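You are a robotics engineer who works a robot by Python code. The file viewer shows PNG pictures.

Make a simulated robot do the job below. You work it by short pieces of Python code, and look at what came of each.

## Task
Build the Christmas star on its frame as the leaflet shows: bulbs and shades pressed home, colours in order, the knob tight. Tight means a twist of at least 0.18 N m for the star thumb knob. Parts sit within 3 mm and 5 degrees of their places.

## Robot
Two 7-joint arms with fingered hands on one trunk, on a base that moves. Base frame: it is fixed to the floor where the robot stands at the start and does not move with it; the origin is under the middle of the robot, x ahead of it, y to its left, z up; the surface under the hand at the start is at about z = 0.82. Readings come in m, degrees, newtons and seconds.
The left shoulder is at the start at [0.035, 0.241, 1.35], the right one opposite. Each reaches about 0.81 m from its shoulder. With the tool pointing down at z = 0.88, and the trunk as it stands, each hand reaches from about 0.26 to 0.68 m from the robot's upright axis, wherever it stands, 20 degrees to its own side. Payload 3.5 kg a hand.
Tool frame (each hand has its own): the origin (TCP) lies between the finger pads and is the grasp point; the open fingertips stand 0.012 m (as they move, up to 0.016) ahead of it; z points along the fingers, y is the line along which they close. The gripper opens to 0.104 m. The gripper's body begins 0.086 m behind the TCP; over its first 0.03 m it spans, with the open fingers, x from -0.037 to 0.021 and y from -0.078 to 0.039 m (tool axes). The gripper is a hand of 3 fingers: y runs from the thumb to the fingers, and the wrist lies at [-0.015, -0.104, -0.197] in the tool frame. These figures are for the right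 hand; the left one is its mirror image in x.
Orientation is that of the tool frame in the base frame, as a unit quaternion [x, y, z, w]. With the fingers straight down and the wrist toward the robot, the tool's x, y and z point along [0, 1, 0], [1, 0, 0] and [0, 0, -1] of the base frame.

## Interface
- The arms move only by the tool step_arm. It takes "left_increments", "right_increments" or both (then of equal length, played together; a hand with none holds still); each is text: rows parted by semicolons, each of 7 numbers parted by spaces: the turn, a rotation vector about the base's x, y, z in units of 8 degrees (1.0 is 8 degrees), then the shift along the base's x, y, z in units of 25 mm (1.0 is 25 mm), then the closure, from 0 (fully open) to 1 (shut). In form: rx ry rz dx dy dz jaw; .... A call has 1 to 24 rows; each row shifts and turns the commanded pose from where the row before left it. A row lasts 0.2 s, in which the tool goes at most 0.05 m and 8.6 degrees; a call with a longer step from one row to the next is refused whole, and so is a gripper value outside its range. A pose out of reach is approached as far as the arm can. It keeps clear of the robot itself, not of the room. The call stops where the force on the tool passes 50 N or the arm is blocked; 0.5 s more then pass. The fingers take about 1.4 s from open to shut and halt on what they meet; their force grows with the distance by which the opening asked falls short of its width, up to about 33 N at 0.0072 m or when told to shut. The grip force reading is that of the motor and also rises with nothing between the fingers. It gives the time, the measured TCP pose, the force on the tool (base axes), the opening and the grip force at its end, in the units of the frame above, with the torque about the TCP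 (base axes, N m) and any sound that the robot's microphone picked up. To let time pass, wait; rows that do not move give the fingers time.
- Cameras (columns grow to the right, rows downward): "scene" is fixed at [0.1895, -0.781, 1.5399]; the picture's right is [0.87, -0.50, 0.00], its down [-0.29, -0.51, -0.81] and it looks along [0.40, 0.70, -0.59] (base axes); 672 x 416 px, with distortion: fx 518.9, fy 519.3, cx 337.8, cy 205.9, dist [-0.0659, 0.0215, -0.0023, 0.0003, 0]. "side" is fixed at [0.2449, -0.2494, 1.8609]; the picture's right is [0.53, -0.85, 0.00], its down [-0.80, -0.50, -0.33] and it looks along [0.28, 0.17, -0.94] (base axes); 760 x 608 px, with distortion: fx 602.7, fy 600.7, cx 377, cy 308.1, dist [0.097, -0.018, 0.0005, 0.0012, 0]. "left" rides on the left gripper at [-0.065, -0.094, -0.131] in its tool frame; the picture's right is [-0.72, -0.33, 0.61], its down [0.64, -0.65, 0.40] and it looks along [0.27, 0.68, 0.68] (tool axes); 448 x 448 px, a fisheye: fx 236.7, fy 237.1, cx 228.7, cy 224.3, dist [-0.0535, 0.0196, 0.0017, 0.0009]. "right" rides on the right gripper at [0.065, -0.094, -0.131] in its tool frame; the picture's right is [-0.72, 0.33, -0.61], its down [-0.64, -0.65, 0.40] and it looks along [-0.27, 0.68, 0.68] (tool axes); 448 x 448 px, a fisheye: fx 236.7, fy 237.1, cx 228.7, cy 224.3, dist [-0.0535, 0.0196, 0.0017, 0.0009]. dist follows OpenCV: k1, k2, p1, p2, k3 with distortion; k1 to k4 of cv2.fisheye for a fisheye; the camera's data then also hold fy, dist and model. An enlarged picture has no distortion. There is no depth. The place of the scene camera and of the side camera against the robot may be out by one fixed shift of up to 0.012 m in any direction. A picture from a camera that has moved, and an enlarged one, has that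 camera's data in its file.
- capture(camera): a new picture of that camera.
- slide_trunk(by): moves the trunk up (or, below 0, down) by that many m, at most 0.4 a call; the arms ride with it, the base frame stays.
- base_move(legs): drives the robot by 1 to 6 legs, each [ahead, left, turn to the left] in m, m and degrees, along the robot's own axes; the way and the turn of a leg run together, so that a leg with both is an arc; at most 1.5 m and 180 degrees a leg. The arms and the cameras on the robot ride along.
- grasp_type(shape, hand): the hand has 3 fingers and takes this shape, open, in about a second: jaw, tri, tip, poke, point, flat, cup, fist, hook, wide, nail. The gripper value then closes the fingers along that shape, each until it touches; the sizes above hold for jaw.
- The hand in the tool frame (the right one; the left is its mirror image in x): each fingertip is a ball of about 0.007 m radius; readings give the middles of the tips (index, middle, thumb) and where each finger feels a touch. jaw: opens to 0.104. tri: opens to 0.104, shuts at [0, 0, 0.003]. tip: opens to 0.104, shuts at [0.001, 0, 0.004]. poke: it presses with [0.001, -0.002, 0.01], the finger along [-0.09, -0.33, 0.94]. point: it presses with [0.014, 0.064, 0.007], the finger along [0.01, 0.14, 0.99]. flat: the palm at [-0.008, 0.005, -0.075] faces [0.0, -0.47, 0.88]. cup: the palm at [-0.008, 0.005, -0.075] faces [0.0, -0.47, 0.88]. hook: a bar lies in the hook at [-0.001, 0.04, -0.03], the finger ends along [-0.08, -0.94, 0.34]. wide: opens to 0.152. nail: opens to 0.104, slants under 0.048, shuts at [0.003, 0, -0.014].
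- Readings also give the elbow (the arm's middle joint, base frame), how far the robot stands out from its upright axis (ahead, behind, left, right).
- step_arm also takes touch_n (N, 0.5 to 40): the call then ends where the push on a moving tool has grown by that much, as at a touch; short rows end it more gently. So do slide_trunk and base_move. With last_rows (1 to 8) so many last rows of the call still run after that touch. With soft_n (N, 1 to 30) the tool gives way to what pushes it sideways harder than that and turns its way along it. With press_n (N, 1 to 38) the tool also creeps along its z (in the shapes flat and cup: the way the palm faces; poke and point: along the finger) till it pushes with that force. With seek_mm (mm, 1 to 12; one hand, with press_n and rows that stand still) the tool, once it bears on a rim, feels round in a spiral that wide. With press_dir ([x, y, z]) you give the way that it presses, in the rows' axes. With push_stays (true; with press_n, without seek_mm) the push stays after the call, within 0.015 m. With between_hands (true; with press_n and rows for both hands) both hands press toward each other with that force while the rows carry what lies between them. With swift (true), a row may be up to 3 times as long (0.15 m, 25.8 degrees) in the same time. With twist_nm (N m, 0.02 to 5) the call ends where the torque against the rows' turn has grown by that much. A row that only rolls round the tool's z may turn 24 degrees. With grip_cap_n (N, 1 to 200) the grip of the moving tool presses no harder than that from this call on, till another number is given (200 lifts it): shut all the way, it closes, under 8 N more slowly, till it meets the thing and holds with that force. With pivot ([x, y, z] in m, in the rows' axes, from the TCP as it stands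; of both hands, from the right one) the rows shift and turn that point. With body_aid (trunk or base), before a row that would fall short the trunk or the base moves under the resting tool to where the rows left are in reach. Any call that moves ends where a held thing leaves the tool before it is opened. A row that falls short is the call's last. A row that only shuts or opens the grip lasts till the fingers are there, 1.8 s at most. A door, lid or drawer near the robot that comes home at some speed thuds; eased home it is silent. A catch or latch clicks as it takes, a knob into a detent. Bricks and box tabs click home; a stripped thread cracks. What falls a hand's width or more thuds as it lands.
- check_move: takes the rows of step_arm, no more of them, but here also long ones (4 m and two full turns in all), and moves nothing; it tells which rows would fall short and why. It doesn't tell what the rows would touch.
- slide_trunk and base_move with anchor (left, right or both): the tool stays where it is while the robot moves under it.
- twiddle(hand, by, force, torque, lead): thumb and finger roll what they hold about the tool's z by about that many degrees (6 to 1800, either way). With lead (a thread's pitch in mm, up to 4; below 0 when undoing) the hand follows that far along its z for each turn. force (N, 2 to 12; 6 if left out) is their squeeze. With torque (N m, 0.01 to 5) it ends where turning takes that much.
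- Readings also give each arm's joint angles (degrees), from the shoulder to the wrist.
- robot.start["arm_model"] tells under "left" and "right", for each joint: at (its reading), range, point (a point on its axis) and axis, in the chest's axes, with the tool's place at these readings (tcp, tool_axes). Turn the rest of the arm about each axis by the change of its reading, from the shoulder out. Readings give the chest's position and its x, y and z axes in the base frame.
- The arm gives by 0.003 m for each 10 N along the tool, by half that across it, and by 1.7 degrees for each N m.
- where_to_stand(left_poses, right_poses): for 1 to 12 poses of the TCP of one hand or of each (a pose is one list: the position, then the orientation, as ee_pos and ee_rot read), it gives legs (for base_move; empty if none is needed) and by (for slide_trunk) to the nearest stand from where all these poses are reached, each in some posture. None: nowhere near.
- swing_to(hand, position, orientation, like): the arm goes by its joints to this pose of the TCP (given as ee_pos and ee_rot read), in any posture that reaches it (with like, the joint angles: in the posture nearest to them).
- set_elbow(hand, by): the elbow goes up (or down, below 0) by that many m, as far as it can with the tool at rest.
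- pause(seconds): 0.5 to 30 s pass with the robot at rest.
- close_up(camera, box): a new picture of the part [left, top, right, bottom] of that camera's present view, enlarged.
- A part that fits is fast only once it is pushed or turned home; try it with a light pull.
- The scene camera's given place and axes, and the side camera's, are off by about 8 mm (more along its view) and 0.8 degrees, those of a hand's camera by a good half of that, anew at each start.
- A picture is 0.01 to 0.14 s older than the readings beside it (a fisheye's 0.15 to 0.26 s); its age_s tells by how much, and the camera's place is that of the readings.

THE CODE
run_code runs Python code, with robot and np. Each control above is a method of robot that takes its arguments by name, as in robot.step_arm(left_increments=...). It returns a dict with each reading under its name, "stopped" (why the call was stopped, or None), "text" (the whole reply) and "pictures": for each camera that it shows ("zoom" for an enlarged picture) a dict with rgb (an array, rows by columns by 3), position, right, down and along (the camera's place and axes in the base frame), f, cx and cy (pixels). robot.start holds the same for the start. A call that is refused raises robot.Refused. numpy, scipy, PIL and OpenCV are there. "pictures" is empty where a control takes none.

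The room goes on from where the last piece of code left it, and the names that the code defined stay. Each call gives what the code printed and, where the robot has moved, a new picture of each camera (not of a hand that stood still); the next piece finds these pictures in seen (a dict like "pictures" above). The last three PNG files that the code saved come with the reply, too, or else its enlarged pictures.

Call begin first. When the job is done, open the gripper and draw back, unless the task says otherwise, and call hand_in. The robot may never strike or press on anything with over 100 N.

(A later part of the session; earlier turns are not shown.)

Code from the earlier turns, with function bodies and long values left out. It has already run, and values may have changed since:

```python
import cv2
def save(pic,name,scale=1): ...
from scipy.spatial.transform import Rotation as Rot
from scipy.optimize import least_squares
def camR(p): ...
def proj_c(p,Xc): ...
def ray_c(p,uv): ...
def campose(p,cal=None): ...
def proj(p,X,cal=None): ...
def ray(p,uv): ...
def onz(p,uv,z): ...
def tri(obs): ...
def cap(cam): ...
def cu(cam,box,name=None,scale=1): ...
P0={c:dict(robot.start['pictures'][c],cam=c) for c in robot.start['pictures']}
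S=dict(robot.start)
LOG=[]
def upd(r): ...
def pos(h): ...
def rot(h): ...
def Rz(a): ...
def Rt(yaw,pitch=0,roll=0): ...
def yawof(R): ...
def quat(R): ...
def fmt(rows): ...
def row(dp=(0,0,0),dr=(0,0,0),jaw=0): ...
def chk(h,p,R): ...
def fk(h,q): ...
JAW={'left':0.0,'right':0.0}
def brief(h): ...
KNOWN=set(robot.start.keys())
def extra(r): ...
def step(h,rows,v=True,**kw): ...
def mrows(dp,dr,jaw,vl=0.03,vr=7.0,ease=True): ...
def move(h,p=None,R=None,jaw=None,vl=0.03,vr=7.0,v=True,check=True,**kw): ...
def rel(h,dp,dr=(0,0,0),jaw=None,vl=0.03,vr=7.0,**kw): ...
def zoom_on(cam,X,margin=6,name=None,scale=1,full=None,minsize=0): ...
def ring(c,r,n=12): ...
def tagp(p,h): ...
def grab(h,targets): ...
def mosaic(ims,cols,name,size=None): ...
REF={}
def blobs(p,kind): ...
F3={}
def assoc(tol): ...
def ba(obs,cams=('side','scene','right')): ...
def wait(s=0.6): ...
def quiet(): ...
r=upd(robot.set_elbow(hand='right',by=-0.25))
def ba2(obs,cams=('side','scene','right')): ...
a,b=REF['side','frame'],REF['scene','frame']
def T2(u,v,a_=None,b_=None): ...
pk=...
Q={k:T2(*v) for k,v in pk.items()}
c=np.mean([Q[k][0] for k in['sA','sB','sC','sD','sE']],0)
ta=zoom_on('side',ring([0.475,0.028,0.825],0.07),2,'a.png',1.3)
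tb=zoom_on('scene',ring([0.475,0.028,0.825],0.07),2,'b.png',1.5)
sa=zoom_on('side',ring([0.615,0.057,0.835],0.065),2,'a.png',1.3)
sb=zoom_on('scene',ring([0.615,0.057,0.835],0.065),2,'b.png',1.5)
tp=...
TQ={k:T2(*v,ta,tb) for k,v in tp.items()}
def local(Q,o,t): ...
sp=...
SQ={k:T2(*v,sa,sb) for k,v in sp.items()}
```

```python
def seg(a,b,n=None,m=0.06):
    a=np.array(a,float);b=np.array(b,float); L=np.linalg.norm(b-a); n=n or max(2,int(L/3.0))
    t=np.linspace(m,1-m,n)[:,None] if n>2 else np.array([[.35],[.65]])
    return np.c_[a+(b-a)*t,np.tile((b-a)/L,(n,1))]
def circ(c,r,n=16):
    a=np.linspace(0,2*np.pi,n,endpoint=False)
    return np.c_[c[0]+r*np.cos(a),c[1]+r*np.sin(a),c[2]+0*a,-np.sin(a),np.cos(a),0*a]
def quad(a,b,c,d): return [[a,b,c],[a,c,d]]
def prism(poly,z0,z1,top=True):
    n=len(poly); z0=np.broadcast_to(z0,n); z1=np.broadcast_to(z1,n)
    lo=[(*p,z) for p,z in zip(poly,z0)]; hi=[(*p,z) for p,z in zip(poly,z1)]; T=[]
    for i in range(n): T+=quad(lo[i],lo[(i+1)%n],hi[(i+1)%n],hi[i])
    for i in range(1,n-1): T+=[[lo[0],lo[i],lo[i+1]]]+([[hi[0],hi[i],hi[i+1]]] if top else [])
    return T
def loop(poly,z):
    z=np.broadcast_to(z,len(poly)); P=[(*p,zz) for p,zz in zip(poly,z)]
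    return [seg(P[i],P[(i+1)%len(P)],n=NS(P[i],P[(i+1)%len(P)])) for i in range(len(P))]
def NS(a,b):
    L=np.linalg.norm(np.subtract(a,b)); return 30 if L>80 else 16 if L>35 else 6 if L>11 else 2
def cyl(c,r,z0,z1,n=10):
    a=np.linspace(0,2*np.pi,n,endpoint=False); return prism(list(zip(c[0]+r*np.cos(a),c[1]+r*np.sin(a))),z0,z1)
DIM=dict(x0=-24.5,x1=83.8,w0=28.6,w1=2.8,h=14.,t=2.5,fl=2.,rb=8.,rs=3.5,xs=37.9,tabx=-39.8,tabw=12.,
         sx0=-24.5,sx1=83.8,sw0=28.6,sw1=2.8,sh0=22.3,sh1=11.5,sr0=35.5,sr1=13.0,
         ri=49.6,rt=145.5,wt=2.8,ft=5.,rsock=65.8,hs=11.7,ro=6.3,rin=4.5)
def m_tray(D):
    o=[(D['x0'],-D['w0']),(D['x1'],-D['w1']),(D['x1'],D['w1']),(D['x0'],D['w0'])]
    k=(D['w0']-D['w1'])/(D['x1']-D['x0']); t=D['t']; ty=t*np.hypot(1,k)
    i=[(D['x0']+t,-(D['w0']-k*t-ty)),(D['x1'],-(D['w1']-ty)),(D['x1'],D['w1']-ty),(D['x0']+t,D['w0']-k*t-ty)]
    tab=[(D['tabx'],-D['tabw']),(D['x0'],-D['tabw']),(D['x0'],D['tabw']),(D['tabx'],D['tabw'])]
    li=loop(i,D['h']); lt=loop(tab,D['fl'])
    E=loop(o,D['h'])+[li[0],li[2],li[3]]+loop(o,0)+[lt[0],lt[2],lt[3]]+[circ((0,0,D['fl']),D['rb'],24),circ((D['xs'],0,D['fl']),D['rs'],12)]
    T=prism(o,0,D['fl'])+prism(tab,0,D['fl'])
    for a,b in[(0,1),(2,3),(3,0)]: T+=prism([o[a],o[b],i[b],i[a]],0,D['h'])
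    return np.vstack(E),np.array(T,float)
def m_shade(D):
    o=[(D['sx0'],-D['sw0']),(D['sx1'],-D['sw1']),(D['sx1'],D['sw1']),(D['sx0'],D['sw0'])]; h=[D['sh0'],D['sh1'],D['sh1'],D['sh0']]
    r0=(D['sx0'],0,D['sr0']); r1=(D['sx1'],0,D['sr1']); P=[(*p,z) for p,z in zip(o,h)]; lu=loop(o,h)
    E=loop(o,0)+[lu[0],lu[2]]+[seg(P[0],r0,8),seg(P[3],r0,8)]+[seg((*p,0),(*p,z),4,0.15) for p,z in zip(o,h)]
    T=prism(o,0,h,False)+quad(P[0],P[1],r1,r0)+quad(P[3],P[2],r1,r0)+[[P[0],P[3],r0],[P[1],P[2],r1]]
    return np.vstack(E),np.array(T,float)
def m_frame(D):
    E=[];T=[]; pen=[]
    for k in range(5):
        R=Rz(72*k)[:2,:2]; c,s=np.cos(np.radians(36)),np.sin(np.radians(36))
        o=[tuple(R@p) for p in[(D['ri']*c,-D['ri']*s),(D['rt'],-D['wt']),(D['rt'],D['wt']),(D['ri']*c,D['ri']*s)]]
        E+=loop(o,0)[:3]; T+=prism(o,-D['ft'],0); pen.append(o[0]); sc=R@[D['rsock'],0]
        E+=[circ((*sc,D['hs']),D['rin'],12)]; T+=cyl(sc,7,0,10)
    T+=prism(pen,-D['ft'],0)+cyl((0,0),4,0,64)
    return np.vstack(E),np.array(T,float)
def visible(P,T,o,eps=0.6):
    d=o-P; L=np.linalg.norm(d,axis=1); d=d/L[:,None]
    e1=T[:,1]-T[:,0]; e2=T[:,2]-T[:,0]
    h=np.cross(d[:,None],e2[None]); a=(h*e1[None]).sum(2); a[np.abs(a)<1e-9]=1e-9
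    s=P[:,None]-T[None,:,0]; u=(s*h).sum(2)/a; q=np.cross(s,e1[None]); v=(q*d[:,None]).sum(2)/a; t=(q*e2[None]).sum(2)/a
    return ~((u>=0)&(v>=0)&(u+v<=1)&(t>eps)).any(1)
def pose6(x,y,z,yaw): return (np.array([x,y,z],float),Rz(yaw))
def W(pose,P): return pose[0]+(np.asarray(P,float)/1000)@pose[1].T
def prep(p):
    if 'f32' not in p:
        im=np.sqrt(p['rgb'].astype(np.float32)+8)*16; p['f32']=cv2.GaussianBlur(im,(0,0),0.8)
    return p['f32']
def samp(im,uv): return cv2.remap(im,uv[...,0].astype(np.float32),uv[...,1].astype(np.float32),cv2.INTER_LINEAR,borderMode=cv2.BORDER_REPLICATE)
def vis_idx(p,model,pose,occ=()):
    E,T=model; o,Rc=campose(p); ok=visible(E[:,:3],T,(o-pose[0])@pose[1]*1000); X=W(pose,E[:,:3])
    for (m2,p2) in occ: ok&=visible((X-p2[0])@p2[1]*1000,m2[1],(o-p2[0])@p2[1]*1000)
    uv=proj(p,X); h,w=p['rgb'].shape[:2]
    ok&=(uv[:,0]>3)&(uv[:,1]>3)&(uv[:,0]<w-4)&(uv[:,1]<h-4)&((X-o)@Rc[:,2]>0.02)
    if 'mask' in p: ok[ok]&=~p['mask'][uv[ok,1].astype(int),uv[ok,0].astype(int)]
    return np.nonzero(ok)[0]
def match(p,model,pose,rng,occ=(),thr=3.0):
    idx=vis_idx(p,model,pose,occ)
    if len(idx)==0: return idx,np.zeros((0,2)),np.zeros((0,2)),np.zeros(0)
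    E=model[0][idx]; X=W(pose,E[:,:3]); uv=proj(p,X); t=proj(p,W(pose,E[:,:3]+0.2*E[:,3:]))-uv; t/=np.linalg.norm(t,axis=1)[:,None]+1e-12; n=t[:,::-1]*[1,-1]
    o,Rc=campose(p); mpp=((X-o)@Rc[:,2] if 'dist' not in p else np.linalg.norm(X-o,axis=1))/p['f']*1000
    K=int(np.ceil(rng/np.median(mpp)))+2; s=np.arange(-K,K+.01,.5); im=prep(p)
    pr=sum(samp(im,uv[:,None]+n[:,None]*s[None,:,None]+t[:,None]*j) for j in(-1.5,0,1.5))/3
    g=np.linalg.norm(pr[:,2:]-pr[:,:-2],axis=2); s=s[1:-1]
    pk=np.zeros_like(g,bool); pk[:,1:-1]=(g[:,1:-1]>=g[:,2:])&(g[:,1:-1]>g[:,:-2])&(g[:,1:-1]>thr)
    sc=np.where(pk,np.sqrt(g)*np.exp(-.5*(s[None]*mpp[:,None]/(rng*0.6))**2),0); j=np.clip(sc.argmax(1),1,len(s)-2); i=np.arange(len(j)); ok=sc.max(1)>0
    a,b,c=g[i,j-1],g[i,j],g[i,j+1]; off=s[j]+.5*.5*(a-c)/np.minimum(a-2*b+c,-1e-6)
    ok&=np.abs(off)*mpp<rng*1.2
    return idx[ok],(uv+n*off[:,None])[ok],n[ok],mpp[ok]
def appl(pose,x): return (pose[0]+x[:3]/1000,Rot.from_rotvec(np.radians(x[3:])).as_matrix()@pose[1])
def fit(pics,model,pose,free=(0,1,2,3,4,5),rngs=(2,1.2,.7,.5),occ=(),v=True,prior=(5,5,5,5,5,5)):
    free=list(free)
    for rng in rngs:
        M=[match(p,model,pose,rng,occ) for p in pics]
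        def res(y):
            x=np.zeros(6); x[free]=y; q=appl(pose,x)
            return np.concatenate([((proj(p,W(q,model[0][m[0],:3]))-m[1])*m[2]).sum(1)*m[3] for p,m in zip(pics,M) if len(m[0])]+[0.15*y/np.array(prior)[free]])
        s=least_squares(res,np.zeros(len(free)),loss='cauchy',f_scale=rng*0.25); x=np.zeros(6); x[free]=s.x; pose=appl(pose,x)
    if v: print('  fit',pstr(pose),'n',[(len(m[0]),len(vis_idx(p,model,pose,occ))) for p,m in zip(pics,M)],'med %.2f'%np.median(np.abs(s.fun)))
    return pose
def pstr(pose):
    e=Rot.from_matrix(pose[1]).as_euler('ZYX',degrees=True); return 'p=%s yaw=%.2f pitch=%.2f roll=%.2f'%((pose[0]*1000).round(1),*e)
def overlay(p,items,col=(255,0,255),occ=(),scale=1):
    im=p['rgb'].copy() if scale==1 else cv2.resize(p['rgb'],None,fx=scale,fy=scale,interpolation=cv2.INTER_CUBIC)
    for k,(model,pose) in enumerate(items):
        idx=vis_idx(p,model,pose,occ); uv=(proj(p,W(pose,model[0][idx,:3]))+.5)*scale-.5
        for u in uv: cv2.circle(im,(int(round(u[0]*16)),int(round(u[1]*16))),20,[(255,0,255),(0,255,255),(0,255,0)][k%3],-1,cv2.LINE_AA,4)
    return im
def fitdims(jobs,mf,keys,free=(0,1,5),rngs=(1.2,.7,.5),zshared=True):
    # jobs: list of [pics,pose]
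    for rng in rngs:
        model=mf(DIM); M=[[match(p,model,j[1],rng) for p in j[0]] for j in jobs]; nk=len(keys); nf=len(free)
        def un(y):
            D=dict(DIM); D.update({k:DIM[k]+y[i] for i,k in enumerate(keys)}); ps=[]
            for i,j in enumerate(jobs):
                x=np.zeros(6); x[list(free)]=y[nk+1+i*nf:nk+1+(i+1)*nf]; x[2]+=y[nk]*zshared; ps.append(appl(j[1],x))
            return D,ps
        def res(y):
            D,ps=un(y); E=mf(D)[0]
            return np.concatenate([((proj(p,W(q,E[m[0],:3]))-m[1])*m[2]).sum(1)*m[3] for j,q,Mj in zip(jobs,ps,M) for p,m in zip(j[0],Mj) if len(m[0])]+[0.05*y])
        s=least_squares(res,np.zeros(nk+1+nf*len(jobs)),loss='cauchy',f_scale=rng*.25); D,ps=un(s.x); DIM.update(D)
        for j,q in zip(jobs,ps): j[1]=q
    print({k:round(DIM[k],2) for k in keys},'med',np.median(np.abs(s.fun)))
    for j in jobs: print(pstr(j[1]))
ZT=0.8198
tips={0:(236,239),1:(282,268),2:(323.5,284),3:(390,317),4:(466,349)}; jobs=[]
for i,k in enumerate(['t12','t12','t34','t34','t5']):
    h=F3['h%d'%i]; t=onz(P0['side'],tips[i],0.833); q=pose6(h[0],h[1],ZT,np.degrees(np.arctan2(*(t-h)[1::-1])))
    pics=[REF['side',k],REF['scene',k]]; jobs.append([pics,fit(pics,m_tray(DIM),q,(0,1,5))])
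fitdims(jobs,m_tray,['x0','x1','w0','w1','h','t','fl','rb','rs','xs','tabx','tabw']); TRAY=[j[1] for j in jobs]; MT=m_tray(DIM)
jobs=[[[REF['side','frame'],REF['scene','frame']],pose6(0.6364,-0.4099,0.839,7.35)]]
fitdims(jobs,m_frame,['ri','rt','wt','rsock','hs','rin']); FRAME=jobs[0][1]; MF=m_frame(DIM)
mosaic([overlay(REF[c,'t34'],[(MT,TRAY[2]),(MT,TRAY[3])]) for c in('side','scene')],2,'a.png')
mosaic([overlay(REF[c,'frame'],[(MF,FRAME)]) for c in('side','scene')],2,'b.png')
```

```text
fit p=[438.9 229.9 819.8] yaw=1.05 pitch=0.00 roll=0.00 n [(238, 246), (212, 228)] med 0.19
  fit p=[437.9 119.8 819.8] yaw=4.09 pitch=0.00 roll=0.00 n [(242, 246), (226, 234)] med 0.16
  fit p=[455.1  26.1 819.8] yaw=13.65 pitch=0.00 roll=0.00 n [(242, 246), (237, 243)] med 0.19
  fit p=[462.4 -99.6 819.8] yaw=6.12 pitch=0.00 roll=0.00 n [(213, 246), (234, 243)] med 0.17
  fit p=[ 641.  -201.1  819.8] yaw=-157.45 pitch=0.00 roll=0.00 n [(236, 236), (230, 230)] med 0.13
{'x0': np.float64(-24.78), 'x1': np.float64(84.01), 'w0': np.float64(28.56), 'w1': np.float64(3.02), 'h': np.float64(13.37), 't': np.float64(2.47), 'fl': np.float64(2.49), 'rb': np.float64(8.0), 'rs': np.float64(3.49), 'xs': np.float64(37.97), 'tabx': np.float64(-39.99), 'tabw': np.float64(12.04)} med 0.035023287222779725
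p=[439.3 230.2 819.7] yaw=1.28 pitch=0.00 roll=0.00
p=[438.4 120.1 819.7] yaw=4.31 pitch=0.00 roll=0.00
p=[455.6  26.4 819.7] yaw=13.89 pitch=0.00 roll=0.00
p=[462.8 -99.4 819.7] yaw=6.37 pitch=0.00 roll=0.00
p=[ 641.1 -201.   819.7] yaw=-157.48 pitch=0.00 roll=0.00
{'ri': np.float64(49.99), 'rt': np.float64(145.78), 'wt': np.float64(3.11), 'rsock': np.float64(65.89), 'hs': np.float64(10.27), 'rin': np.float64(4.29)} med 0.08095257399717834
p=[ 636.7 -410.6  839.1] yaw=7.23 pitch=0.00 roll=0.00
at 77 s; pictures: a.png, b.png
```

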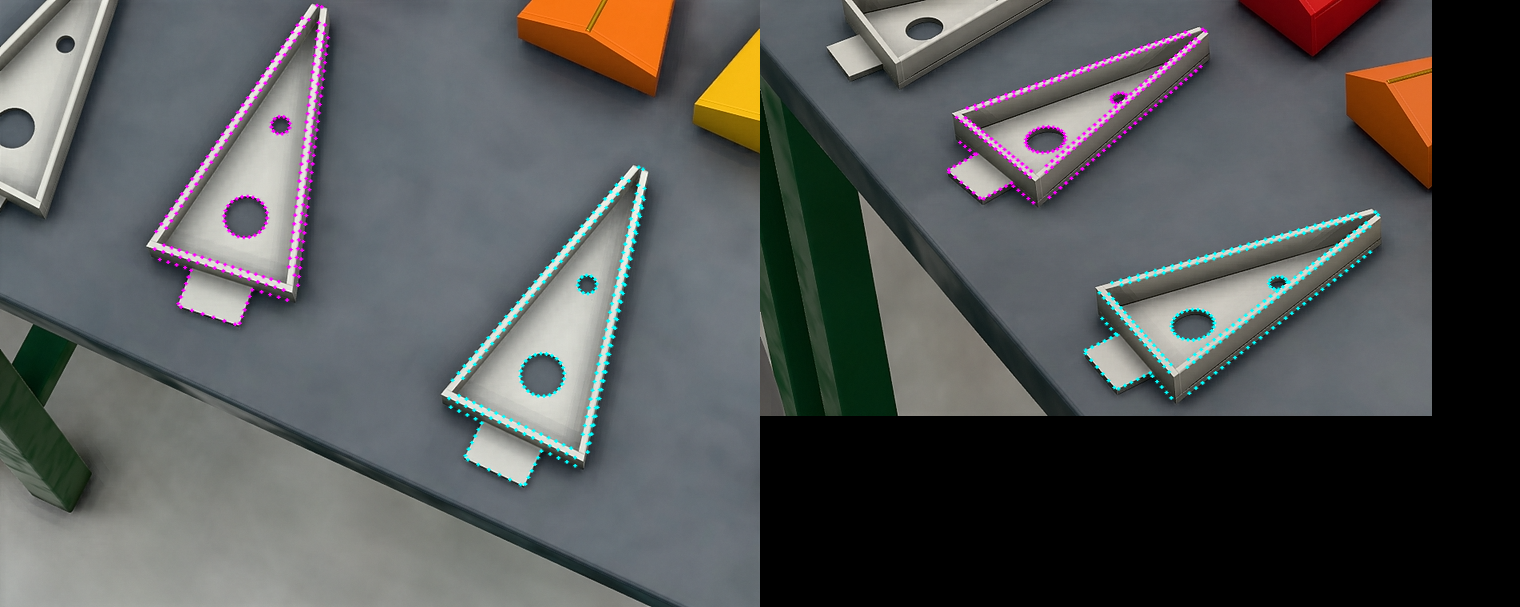

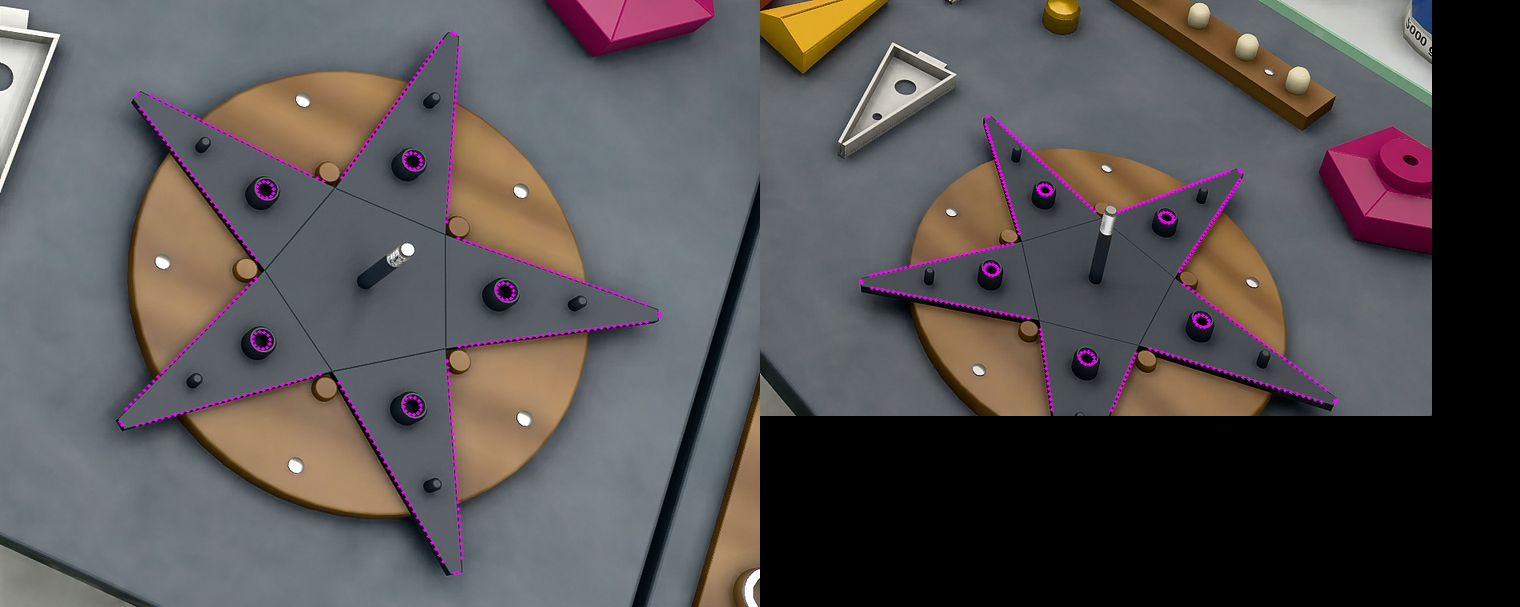

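```python
DIM.update(sx0=-24.8,sx1=84,sw0=28.56,sw1=3.0)
sh={'green':((234,220),(267,182),'s1'),'blue':((283,253),(310,208),'s1'),'red':((332,266),(355,219),'s2'),'orange':((379,289),(403,243),'s2'),'yellow':((415,310),(440,261),'s2')}
def coarse(pics,model,pose,span,n=1500,free=(0,1,5),blur=1.0,occ=(),seed=0):
    rs=np.random.RandomState(seed); D=[]
    for p in pics:
        idx=vis_idx(p,model,pose,occ)
        if len(idx)<5: continue
        E=model[0][idx]; X=W(pose,E[:,:3]); uv=proj(p,X); t=proj(p,W(pose,E[:,:3]+0.2*E[:,3:]))-uv; t/=np.linalg.norm(t,axis=1)[:,None]; nn=t[:,::-1]*[1,-1]
        o,Rc=campose(p); mpp=np.median((X-o)@Rc[:,2])/p['f']*1000; im=prep(p)
        gx=cv2.Sobel(im,cv2.CV_32F,1,0)/8; gy=cv2.Sobel(im,cv2.CV_32F,0,1)/8
        J=np.dstack([(gx*gx).sum(2),(gx*gy).sum(2),(gy*gy).sum(2)]); J=J/(J[...,0:1]+J[...,2:3]+16)
        J=cv2.GaussianBlur(J,(0,0),max(0.7,blur/mpp)); D.append((p,E,nn,J,o,Rc))
    def score(x):
        q=appl(pose,x); s=0
        for p,E,nn,J,o,Rc in D:
            j=samp(J,proj_c(p,(W(q,E[:,:3])-o)@Rc)[None])[0]
            a=j[:,0]*nn[:,0]**2+2*j[:,1]*nn[:,0]*nn[:,1]+j[:,2]*nn[:,1]**2; s+=(2*a-j[:,0]-j[:,2]).sum()
        return s
    sp=np.zeros(6); sp[list(free)]=np.broadcast_to(span,len(free))
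    X=rs.uniform(-1,1,(n,6))*sp; X[0]=0; Sc=np.array([score(x) for x in X])
    for k in range(5):
        top=np.argsort(-Sc)[:12]; Y=np.repeat(X[top],n//60,0); Y=Y+rs.randn(*Y.shape)*sp*0.2*0.6**k
        X=np.r_[X[top],Y]; Sc=np.r_[Sc[top],[score(y) for y in Y]]
    return appl(pose,X[Sc.argmax()])
jobs=[]
for k,(u0,u1,rk) in sh.items():
    a0=onz(P0['side'],u0,0.858); a1=onz(P0['side'],u1,0.836); d=a1-a0; yaw=np.degrees(np.arctan2(d[1],d[0])); o=a1-Rz(yaw)@[0.084,0,0]
    pics=[REF['side',rk],REF['scene',rk]]; q=coarse(pics,m_shade(DIM),pose6(o[0],o[1],0.8228,yaw),(5,5,5),600)
    jobs.append([pics,fit(pics,m_shade(DIM),q,(0,1,5))])
fitdims(jobs,m_shade,['sx1','sw0','sw1','sh0','sh1','sr0']); SHADE={k:j[1] for k,j in zip(sh,jobs)}; MS=m_shade(DIM)
mosaic([overlay(REF[c,'s2'],[(MS,SHADE[k]) for k in['red','orange','yellow']]) for c in('side','scene')],2,'a.png',416)
print([onz(P0['side'],u,ZT) for u in [(166,303),(648,523),(728,251)]], [tri([(P0['side'],u),(P0['scene'],v)]) for u,v in [((264,174),(302,170)),((466,253),(416,258)),((526,100),(484,121)),((278,9),(348,59))]])
move('left',[0.30,0.22,1.12],Rt(50))
r=upd(robot.slide_trunk(by=-0.08)); print(r['text'])
```

```text
fit p=[567.8 249.6 822.8] yaw=3.82 pitch=0.00 roll=0.00 n [(132, 134), (134, 134)] med 0.10
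  fit p=[566.3 139.4 822.8] yaw=9.16 pitch=0.00 roll=0.00 n [(132, 134), (130, 134)] med 0.12
  fit p=[593.1  51.8 822.8] yaw=11.44 pitch=0.00 roll=0.00 n [(125, 134), (126, 134)] med 0.16
  fit p=[597.2 -46.9 822.8] yaw=6.99 pitch=0.00 roll=0.00 n [(122, 134), (130, 134)] med 0.13
  fit p=[ 602.5 -121.   822.8] yaw=6.62 pitch=0.00 roll=0.00 n [(100, 100), (134, 134)] med 0.07
{'sx1': np.float64(83.58), 'sw0': np.float64(28.43), 'sw1': np.float64(2.87), 'sh0': np.float64(21.89), 'sh1': np.float64(11.32), 'sr0': np.float64(35.61)} med 0.061779265052599036
p=[567.7 249.2 823.4] yaw=3.77 pitch=0.00 roll=0.00
p=[566.1 139.  823.4] yaw=9.08 pitch=0.00 roll=0.00
p=[592.9  51.6 823.4] yaw=11.35 pitch=0.00 roll=0.00
p=[597.  -47.  823.4] yaw=6.98 pitch=0.00 roll=0.00
p=[ 602.4 -121.1  823.4] yaw=6.65 pitch=0.00 roll=0.00
[array([0.3591, 0.269 , 0.8198]), array([ 0.4725, -0.6089,  0.8198]), array([ 0.9813, -0.5403,  0.8198])] [(array([0.6695, 0.2701, 0.8297]), [2.64, 2.64]), (array([ 0.7284, -0.1417,  0.8233]), [1.85, 1.85]), (array([ 0.8729, -0.122 ,  1.0852]), [0.46, 0.46]), (array([0.8172, 0.2908, 1.0865]), [0.33, 0.33])]
Traceback (most recent call last):
  File "code19", line 34, in <module>
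    move('left',[0.30,0.22,1.12],Rt(50))
    ~~~~^^^^^^^^^^^^^^^^^^^^^^^^^^^^^^^^
  File "code8", line 33, in move
    if 'every row is in reach' not in c['text']: raise RuntimeError(c['text'].split('\n')[0])
                                                 ^^^^^^^^^^^^^^^^^^^^^^^^^^^^^^^^^^^^^^^^^^^^
RuntimeError: left hand would fall short: row 3, 4, 5, 6, 7, 8 (row 3: joint 4 at its end (1 is at the shoulder); short by 0.009 m and 2.0 degrees; the last pose is in reach with the trunk moved by 0.15 m; with body_aid the robot looks for a place from which the rows are in reach)
at 77 s; pictures: scene, side, a.png
```

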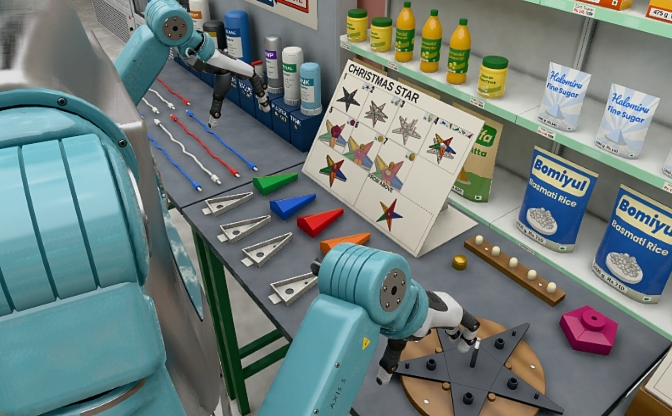

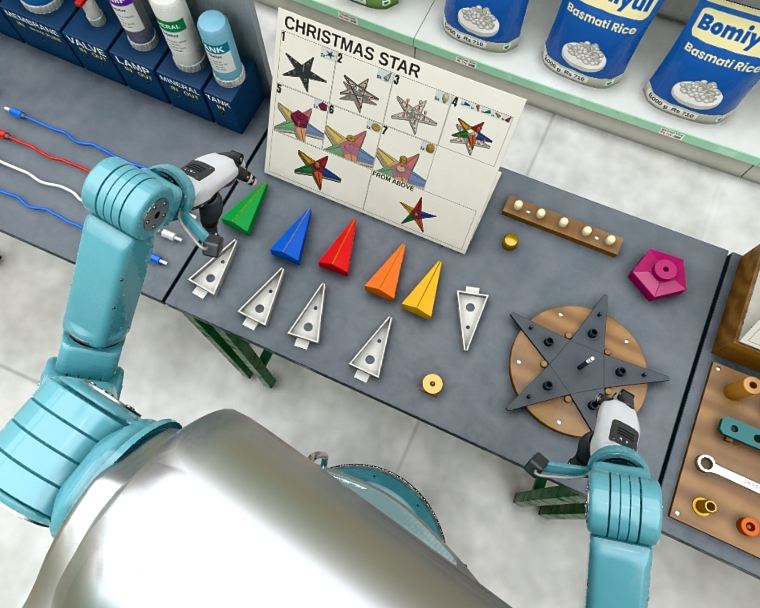

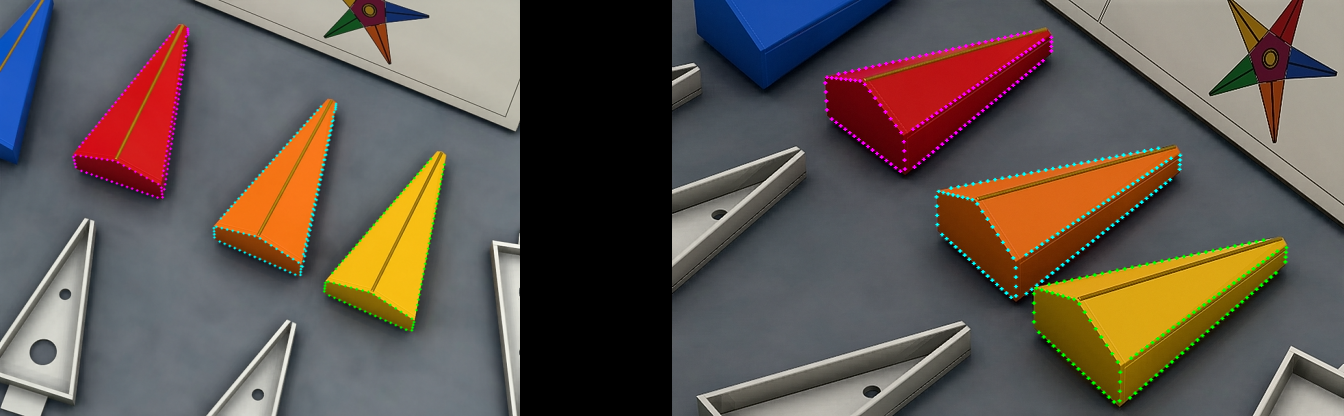

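```python
move('left',[0.38,0.30,1.10],Rt(45))
move('right',[0.52,-0.40,1.05],Rt(20))
r=upd(robot.slide_trunk(by=-0.08)); print(r['text'])
def grasp_pose(part,sgn,gx,z):
    yaw=np.degrees(np.arctan2(part[1][1,0],part[1][0,0]))+90*sgn
    p=W(part,[gx,0,0]); p[2]=z; return p,Rt(yaw)
def target(k,dz=0): 
    return (W(FRAME,Rz(-72*k)@[66,0,dz]),FRAME[1]@Rz(-72*k))
for k in range(5): print(k,pstr(target(k)))
for i in range(4): print(i,chk('right',*grasp_pose(TRAY[i],1,12,0.832))['text'].split('\n')[0])
for k,s in[(0,1),(1,1),(2,1),(3,-1),(4,-1)]: print(k,chk('right',*grasp_pose(target(k),s,12,0.851))['text'].split('\n')[0])
```

```text
L t=78.6 p=[0.3787 0.3013 1.1001] yaw=45.08 tilt=0.16 F=[0.5, -0.3, -0.6] M=[-0.01, 0.0, -0.04] gap=0.1037 gf=0.0 q=[-11, 28, 56, 133, 29, -105, 16]
    None ["left joints allow a turn about the tool's z of: [180.0, -20.0]"]
R t=79.9 p=[ 0.518  -0.4009  1.0491] yaw=19.79 tilt=0.41 F=[-0.4, -0.4, -0.1] M=[0.01, -0.02, 0.02] gap=0.1038 gf=0.0 q=[14, 19, -21, 134, 18, -98, 15]
    None ["right joints allow a turn about the tool's z of: [50.0, -230.0]"]
t: 81.4
left_ee_pos: [0.38, 0.3016, 1.0228]
left_ee_rot: [0.382, 0.924, 0.001, 0.001]
left_wrist_force: [0.0, -0.3, 0.6]
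left_moment: [0.0, 0.0, -0.01]
left_finger_gap: 0.1037
left_grasp_force: 0.1
left_shape: jaw
left_fingertips: [[-0.006, 0.058, 0.004], [0.0103, 0.0595, 0.0035], [0.0004, -0.0586, 0.0019]]
left_joint angles: [-9.2, 26.0, 59.1, 134.2, 29.7, -105.8, 13.7]
left_elbow: [0.131, 0.1405, 1.0137]
right_ee_pos: [0.5182, -0.3991, 0.9702]
right_ee_rot: [0.575, 0.818, 0.002, 0.002]
right_wrist_force: [0.3, 0.5, -0.1]
right_moment: [-0.01, -0.03, -0.02]
right_finger_gap: 0.1038
right_grasp_force: 0.0
right_shape: jaw
right_fingertips: [[0.0056, 0.0582, 0.0036], [-0.0104, 0.0586, 0.0042], [-0.0003, -0.0584, 0.0015]]
right_joint angles: [15.4, 22.9, -23.2, 136.4, 19.1, -97.5, 19.2]
right_elbow: [0.2594, -0.5959, 0.9998]
trunk travel left (down, up): [-0.365, 0.389]
robot x, y, heading: [0.1335, -0.2544, 0.2]
stands out: [0.467, 0.24, 0.619, 0.416]
chest position: [0.1582, -0.2511, 1.2714]
chest axes: [[0.9968, 0.005, -0.0802], [-0.005, 1.0, 0.0], [0.0802, 0.0004, 0.9968]]
0 p=[ 702.2 -402.3  839.1] yaw=7.23 pitch=0.00 roll=0.00
1 p=[ 664.8 -470.3  839.1] yaw=-64.77 pitch=0.00 roll=0.00
2 p=[ 588.6 -455.8  839.1] yaw=-136.77 pitch=0.00 roll=0.00
3 p=[ 578.9 -378.8  839.1] yaw=151.23 pitch=0.00 roll=0.00
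4 p=[ 649.  -345.7  839.1] yaw=79.23 pitch=0.00 roll=0.00
0 right hand would fall short: row 1 (row 1: the arm would meet the robot's body; short by 0.217 m and 24.0 degrees; no clear posture reaches the last pose from here; it does with the base 0.0 m ahead and 0.2 to the left and the trunk moved by -0.15; with body_aid the robot looks for a place from which the rows are in reach)
1 right hand would fall short: row 1 (row 1: the arm would meet the robot's body; short by 0.109 m and 15.0 degrees; no clear posture reaches the last pose from here; it does with the base 0.0 m ahead and 0.1 to the left and the trunk moved by -0.15; with body_aid the robot looks for a place from which the rows are in reach)
2 right hand would fall short: row 1 (row 1: joint 2 at its end (1 is at the shoulder); short by 0.034 m and 6.0 degrees; the last pose is in reach with the trunk moved by -0.15 m; with body_aid the robot looks for a place from which the rows are in reach)
3 every row is in reach
0 right hand would fall short: row 1 (row 1: the arm is stretched; short by 0.016 m and 5.0 degrees; the last pose is in reach with the trunk moved by -0.15 m; with body_aid the robot looks for a place from which the rows are in reach)
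1 every row is in reach
2 every row is in reach
3 every row is in reach
4 every row is in reach
at 81 s; pictures: scene, right, left, side
```

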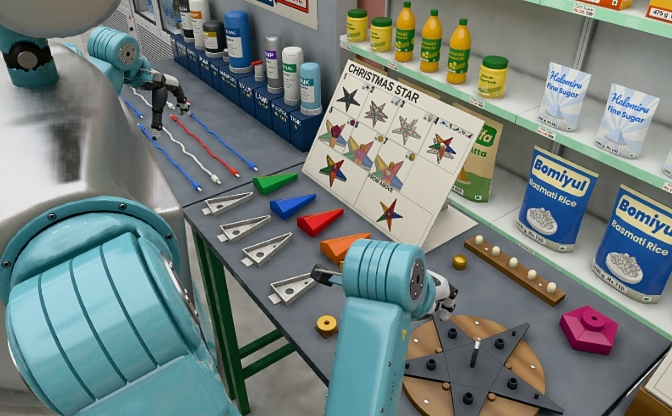

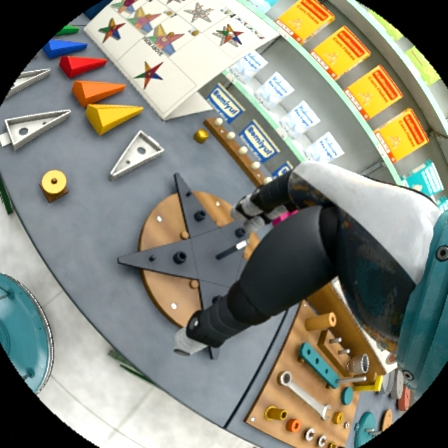

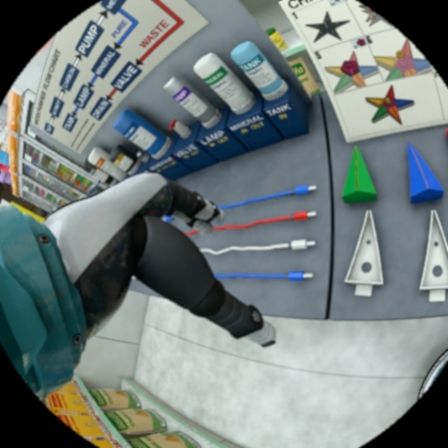

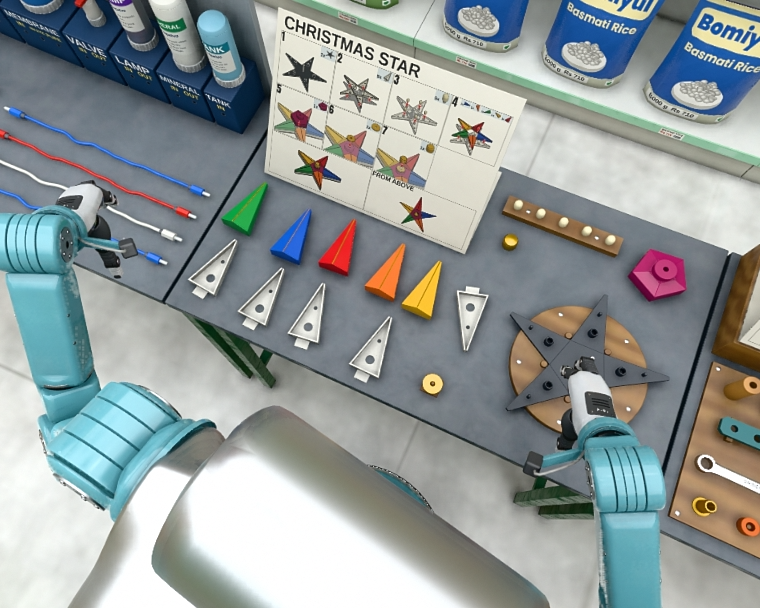

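```python
def err(h,p,R): return (np.array(p)-pos(h))*1000, np.degrees(Rot.from_matrix(R@rot(h).T).as_rotvec())
def goto(h,p,R,jaw=None,tol=0.45,n=3,v=True,**kw):
    r=move(h,p,R,jaw,v=False,**kw)
    if r['stopped']: return r
    for i in range(n):
        wait(0.5); e,a=err(h,p,R)
        if np.linalg.norm(e)<tol and np.linalg.norm(a)<0.3: break
        if np.linalg.norm(e)>8: print('far',e); break
        r=step(h,[row(e/1000*0.9,a*0.8,JAW[h])],v=False)
        if i==n-1: wait(0.5)
    if v: print(brief(h),'elbow',S[h+'_elbow'],'err',*[x.round(2) for x in err(h,p,R)])
    return r
def extra(r):
    return [l for l in r['text'].split('\n') if l.split(':')[0] not in KNOWN and 'pictures' not in l and 'joints allow' not in l]
def tips(h): return pos(h)+np.array(S[h+'_fingertips'])@rot(h).T
def partbox(model,pose): return W(pose,model[1].reshape(-1,3))
p,R=grasp_pose(TRAY[3],1,12,0.832)
move('right',[0.48,-0.2,0.97],Rt(60),jaw=0.35)
goto('right',p+[0,0,0.04],R); print(S['right_fingertips'])
z=zoom_on('right',partbox(MT,TRAY[3]),8,scale=1.5)
q=fit([z],MT,TRAY[3]); print(pstr(TRAY[3]))
save(overlay(z,[(MT,q)]),'a.png')
```

```text
R t=83.4 p=[ 0.4787 -0.2002  0.9699] yaw=60.09 tilt=0.00 F=[1.2, -0.2, -0.3] M=[0.01, -0.02, 0.0] gap=0.0683 gf=0.0 q=[37, 11, -54, 120, 32, -89, 11]
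R t=88.9 p=[ 0.4739 -0.0993  0.8715] yaw=96.42 tilt=0.23 F=[0.1, -0.8, -0.5] M=[0.0, 0.0, -0.01] gap=0.0683 gf=0.0 q=[45, -2, -68, 82, 54, -66, -30] elbow [0.3831, -0.4543, 1.0468] err [0.85 1.23 0.5 ] [-0.01  0.23 -0.06]
[[0.0057, 0.0405, 0.0043], [-0.0109, 0.0415, 0.0039], [-0.0001, -0.0427, 0.0029]]
  fit p=[462.  -99.7 818. ] yaw=6.48 pitch=0.01 roll=-0.14 n [(180, 246)] med 0.03
p=[462.8 -99.4 819.7] yaw=6.37 pitch=0.00 roll=0.00
at 89 s; pictures: scene, right, side, a.png
```

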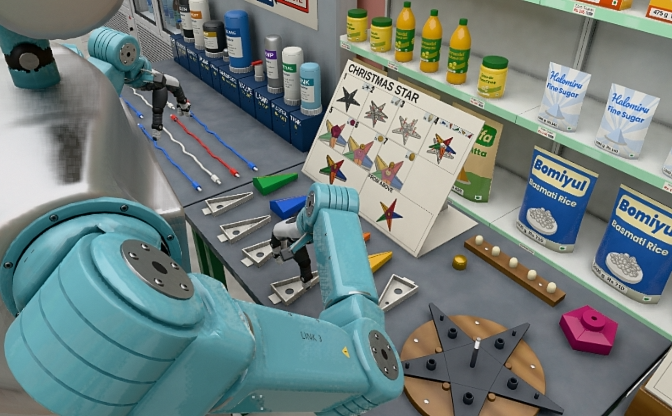

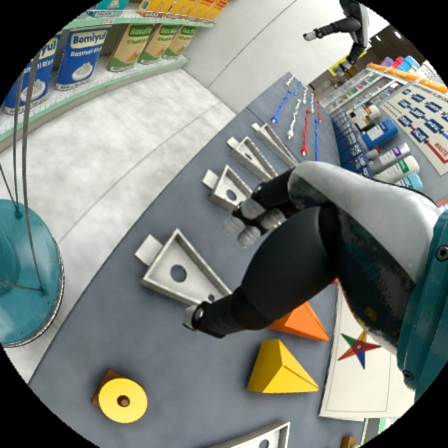

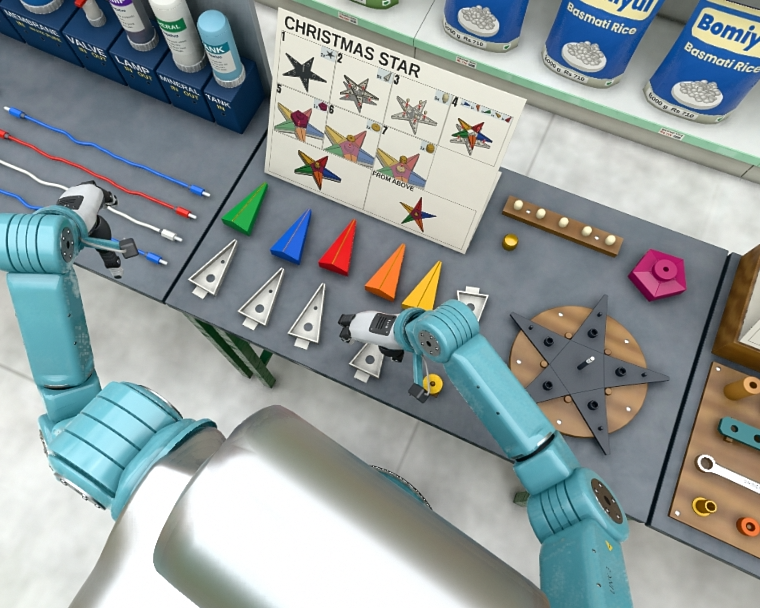

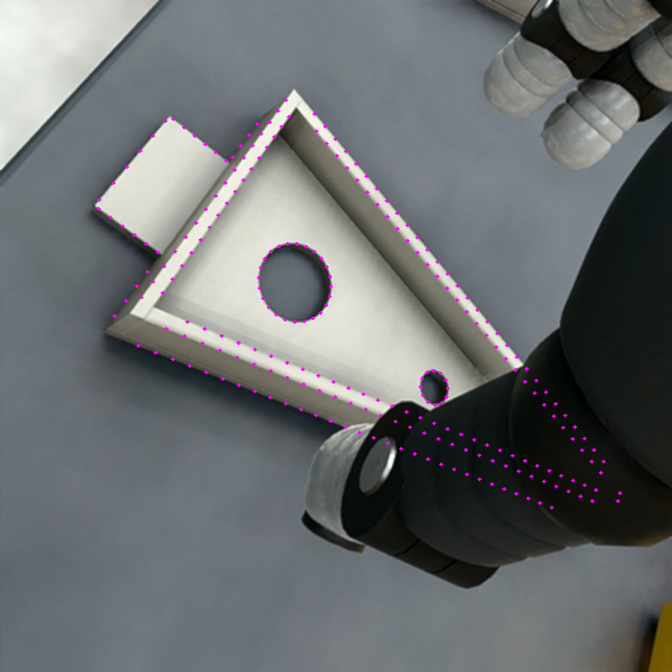

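```python
for l in LOG[-9:]: print(l['t'],(np.array(l['right_ee_pos'])-p-[0,0,0.04])*1000,l['right_ee_rot'],l['right_joint angles'],l['chest position'])
for i in range(4):
    wait(0.6); z=zoom_on('right',partbox(MT,TRAY[3]),8); print((pos('right')-p-[0,0,0.04])*1000,S['right_ee_rot'],z['position']); fit([z],MT,q)
quiet()
```

```text
83.4 [   3.9485 -102.1305   97.9   ] [0.258, 0.966, 0.0, 0.0] [37.3, 10.6, -54.4, 120.2, 31.9, -89.1, 11.3] [0.1585, -0.2518, 1.2696]
85.1 [ 1.9485  1.7695 -0.5   ] [-0.056, 0.998, 0.0, 0.0] [44.3, -2.8, -65.8, 80.8, 53.5, -67.4, -31.4] [0.1587, -0.2518, 1.2693]
85.6 [ 2.2485  1.7695 -0.3   ] [-0.055, 0.998, 0.001, 0.001] [44.3, -2.8, -65.8, 80.9, 53.4, -67.3, -31.3] [0.1588, -0.2518, 1.2693]
86.4 [ 0.3485 -1.7305 -0.7   ] [-0.055, 0.999, -0.003, -0.001] [45.4, -1.9, -67.5, 81.5, 54.5, -66.6, -29.8] [0.1586, -0.2517, 1.27]
86.9 [ 0.3485 -1.6305 -0.6   ] [-0.055, 0.999, -0.003, -0.001] [45.4, -1.9, -67.5, 81.5, 54.5, -66.6, -29.8] [0.1586, -0.2518, 1.27]
87.5 [0.4485 0.2695 0.2   ] [-0.056, 0.998, 0.0, 0.002] [45.3, -2.0, -67.5, 81.4, 54.6, -66.4, -30.2] [0.1586, -0.2518, 1.27]
88.0 [0.7485 0.0695 0.3   ] [-0.056, 0.998, 0.0, 0.002] [45.3, -2.0, -67.5, 81.4, 54.6, -66.4, -30.2] [0.1586, -0.2518, 1.27]
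88.4 [-0.7515 -1.1305 -0.3   ] [-0.056, 0.998, 0.0, 0.002] [45.2, -1.8, -67.6, 81.8, 54.4, -66.5, -30.0] [0.1586, -0.2518, 1.27]
88.9 [-0.8515 -1.2305 -0.5   ] [-0.056, 0.998, 0.0, 0.002] [45.2, -1.8, -67.6, 81.8, 54.5, -66.5, -30.0] [0.1586, -0.2518, 1.27]
[-0.7515 -1.2305 -0.4   ] [-0.056, 0.998, 0.0, 0.002] [ 0.4199 -0.2002  1.0018]
  fit p=[462.1 -99.6 817.9] yaw=6.50 pitch=-0.05 roll=-0.09 n [(181, 246)] med 0.03
[-0.7515 -1.1305 -0.4   ] [-0.056, 0.998, 0.0, 0.002] [ 0.4198 -0.2002  1.0018]
  fit p=[462.  -99.6 818. ] yaw=6.51 pitch=-0.02 roll=-0.11 n [(182, 246)] med 0.02
[-0.7515 -1.1305 -0.4   ] [-0.056, 0.998, 0.0, 0.002] [ 0.4198 -0.2002  1.0018]
  fit p=[462.  -99.6 818. ] yaw=6.50 pitch=-0.03 roll=-0.12 n [(182, 246)] med 0.03
[-0.7515 -1.2305 -0.4   ] [-0.056, 0.998, 0.0, 0.002] [ 0.4198 -0.2002  1.0018]
  fit p=[462.  -99.6 818. ] yaw=6.50 pitch=-0.02 roll=-0.12 n [(182, 246)] med 0.03
at 91 s; pictures: scene, side, q.png
```

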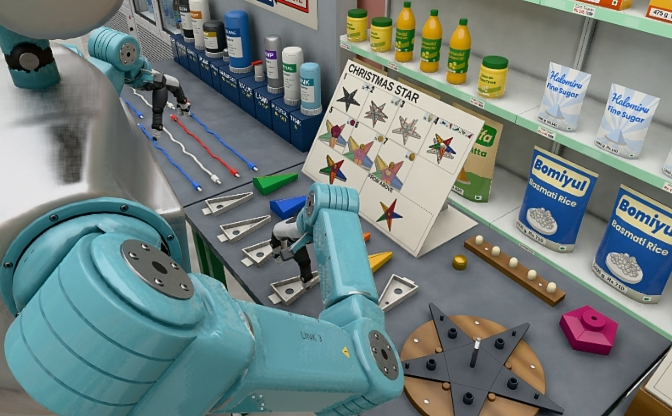

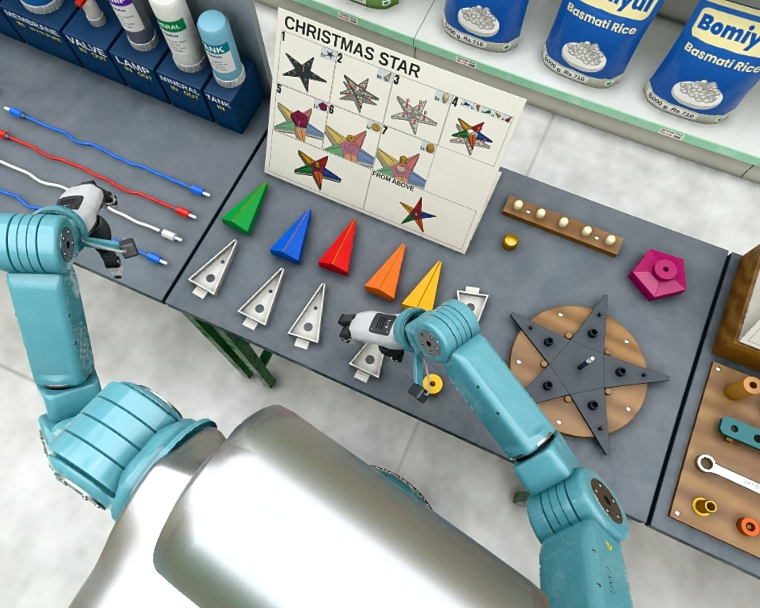

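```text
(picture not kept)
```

```python
def inv(a): return (-a[1].T@a[0],a[1].T)
def mul(a,b): return (a[0]+a[1]@b[0],a[1]@b[1])
def hand(h='right'): return (pos(h),rot(h))
def camtrue(z,meas,true): return mul(mul(true,inv(meas)),campose(z))
def measure():
    z=zoom_on('right',partbox(MT,TRAY[3]),8); q=fit([z],MT,TRAY[3],rngs=(2.5,1.5,.7,.4),v=False)
    c=camtrue(z,q,TRAY[3]); return c[0]+c[1]@TCPC
z=cap('right'); o,Rc=campose(z); TCPC=Rc.T@(pos('right')-o); print(TCPC)
last=measure(); lr=pos('right')
for d in [(1,0,0),(0,1,0),(0,0,-1),(-.5,0,0),(0,-.5,0),(0,0,-3),(0,0,-10)]:
    step('right',[row(np.array(d)/1000,(0,0,0),JAW['right'])],v=False); wait(.6); m=measure()
    print(d,'vision',((m-last)*1000).round(2),'reading',((pos('right')-lr)*1000).round(2),'read-vis',((pos('right')-m)*1000).round(2)); last=m; lr=pos('right')
quiet()
```

```text
[-0.0033  0.03    0.1636]
(1, 0, 0) vision [-2.03 -1.59  1.47] reading [1.  0.6 0.6] read-vis [ 2.17  2.15 -2.54]
(0, 1, 0) vision [ 3.46  3.15 -1.48] reading [0.3 1.8 0.5] read-vis [-0.99  0.8  -0.56]
(0, 0, -1) vision [-0.04 -0.03 -0.04] reading [ 0.   0.  -0.1] read-vis [-0.95  0.83 -0.62]
(-0.5, 0, 0) vision [-0.57 -0.81 -1.11] reading [-1.  -1.5 -2.7] read-vis [-1.38  0.14 -2.21]
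(0, -0.5, 0) vision [0.1  0.   0.07] reading [0.1 0.  0. ] read-vis [-1.38  0.14 -2.28]
(0, 0, -3) vision [ 0.44 -0.29 -2.63] reading [ 1.2 -0.1 -1. ] read-vis [-0.62  0.33 -0.65]
(0, 0, -10) vision [ -2.51   7.2  -18.97] reading [  0.2   0.8 -10.3] read-vis [ 2.09 -6.07  8.02]
at 99 s; pictures: scene, right, side, q.png
```

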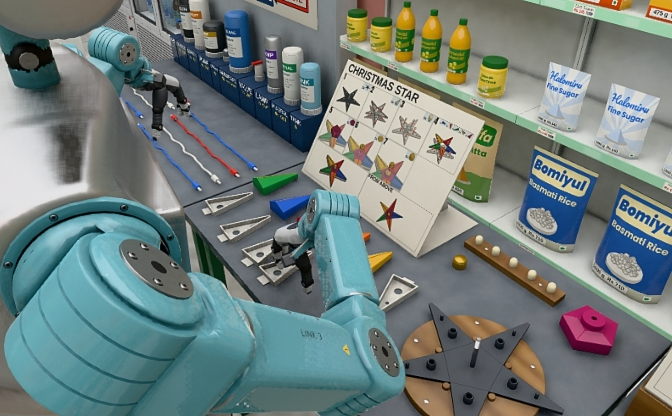

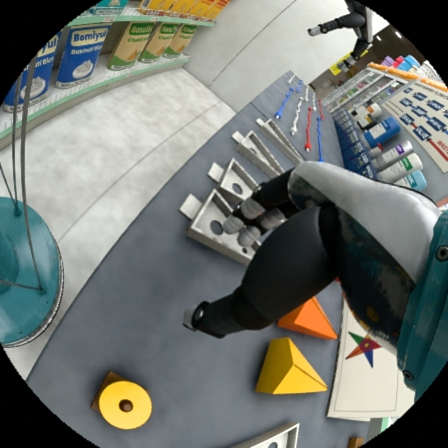

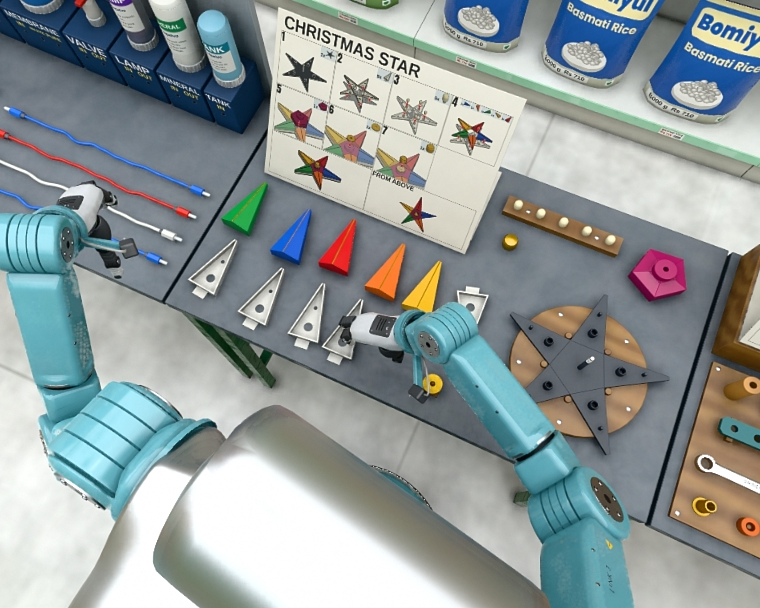

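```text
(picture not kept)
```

```python
for l in LOG[-6:]: print(l['t'],l['right_ee_pos'],l['right_wrist_force'],l['right_finger_gap'],l['right_grasp_force'],l['stopped'],[x for x in l['text'].split('\n') if x.split(':')[0] not in KNOWN])
print(tips('right'))
move('right',pos('right')+[0,-0.06,0.08]); wait(1)
a=zoom_on('side',ring([0.47,-0.04,0.825],0.11),2); b=zoom_on('scene',ring([0.47,-0.04,0.825],0.11),2)
mosaic([a,b],2,'a.png',500)
```

```text
95.7 [0.4744, -0.0984, 0.8699] [-1.0, -0.3, -0.7] 0.0683 0.1 None ["right joints allow a turn about the tool's z of: [70.0, -60.0]"]
96.3 [0.4744, -0.0984, 0.8699] [-0.2, -1.0, -0.9] 0.0683 0.0 None ['left_mean force: [-0.24, 0.14, 0.39]', 'right_mean force: [0.28, -0.15, -0.17]']
96.9 [0.4754, -0.0984, 0.869] [-0.6, -0.5, 0.6] 0.0683 0.1 None ["right joints allow a turn about the tool's z of: [70.0, -50.0]"]
97.5 [0.4756, -0.0985, 0.8689] [0.2, -1.1, 0.2] 0.0683 0.1 None ['left_mean force: [-0.09, -0.15, 0.06]', 'right_mean force: [0.22, -0.04, 0.04]']
98.1 [0.476, -0.0979, 0.8584] [0.1, 0.3, -0.1] 0.0683 0.1 None ["right joints allow a turn about the tool's z of: [60.0, -50.0]"]
98.7 [0.4758, -0.0977, 0.8586] [-1.1, 0.3, 1.3] 0.0683 0.2 None ['left_mean force: [0.12, -0.05, -0.23]', 'right_mean force: [0.14, -0.31, -0.13]']
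[[ 0.4656 -0.0581  0.8543]
 [ 0.482  -0.0552  0.8547]
 [ 0.4807 -0.1401  0.8557]]
R t=100.3 p=[ 0.4766 -0.1597  0.9383] yaw=96.42 tilt=0.23 F=[0.3, 0.1, 0.1] M=[-0.02, -0.01, 0.05] gap=0.0683 gf=0.1 q=[50, 10, -65, 100, 61, -74, -23]
at 101 s; pictures: scene, right, side, a.png
```

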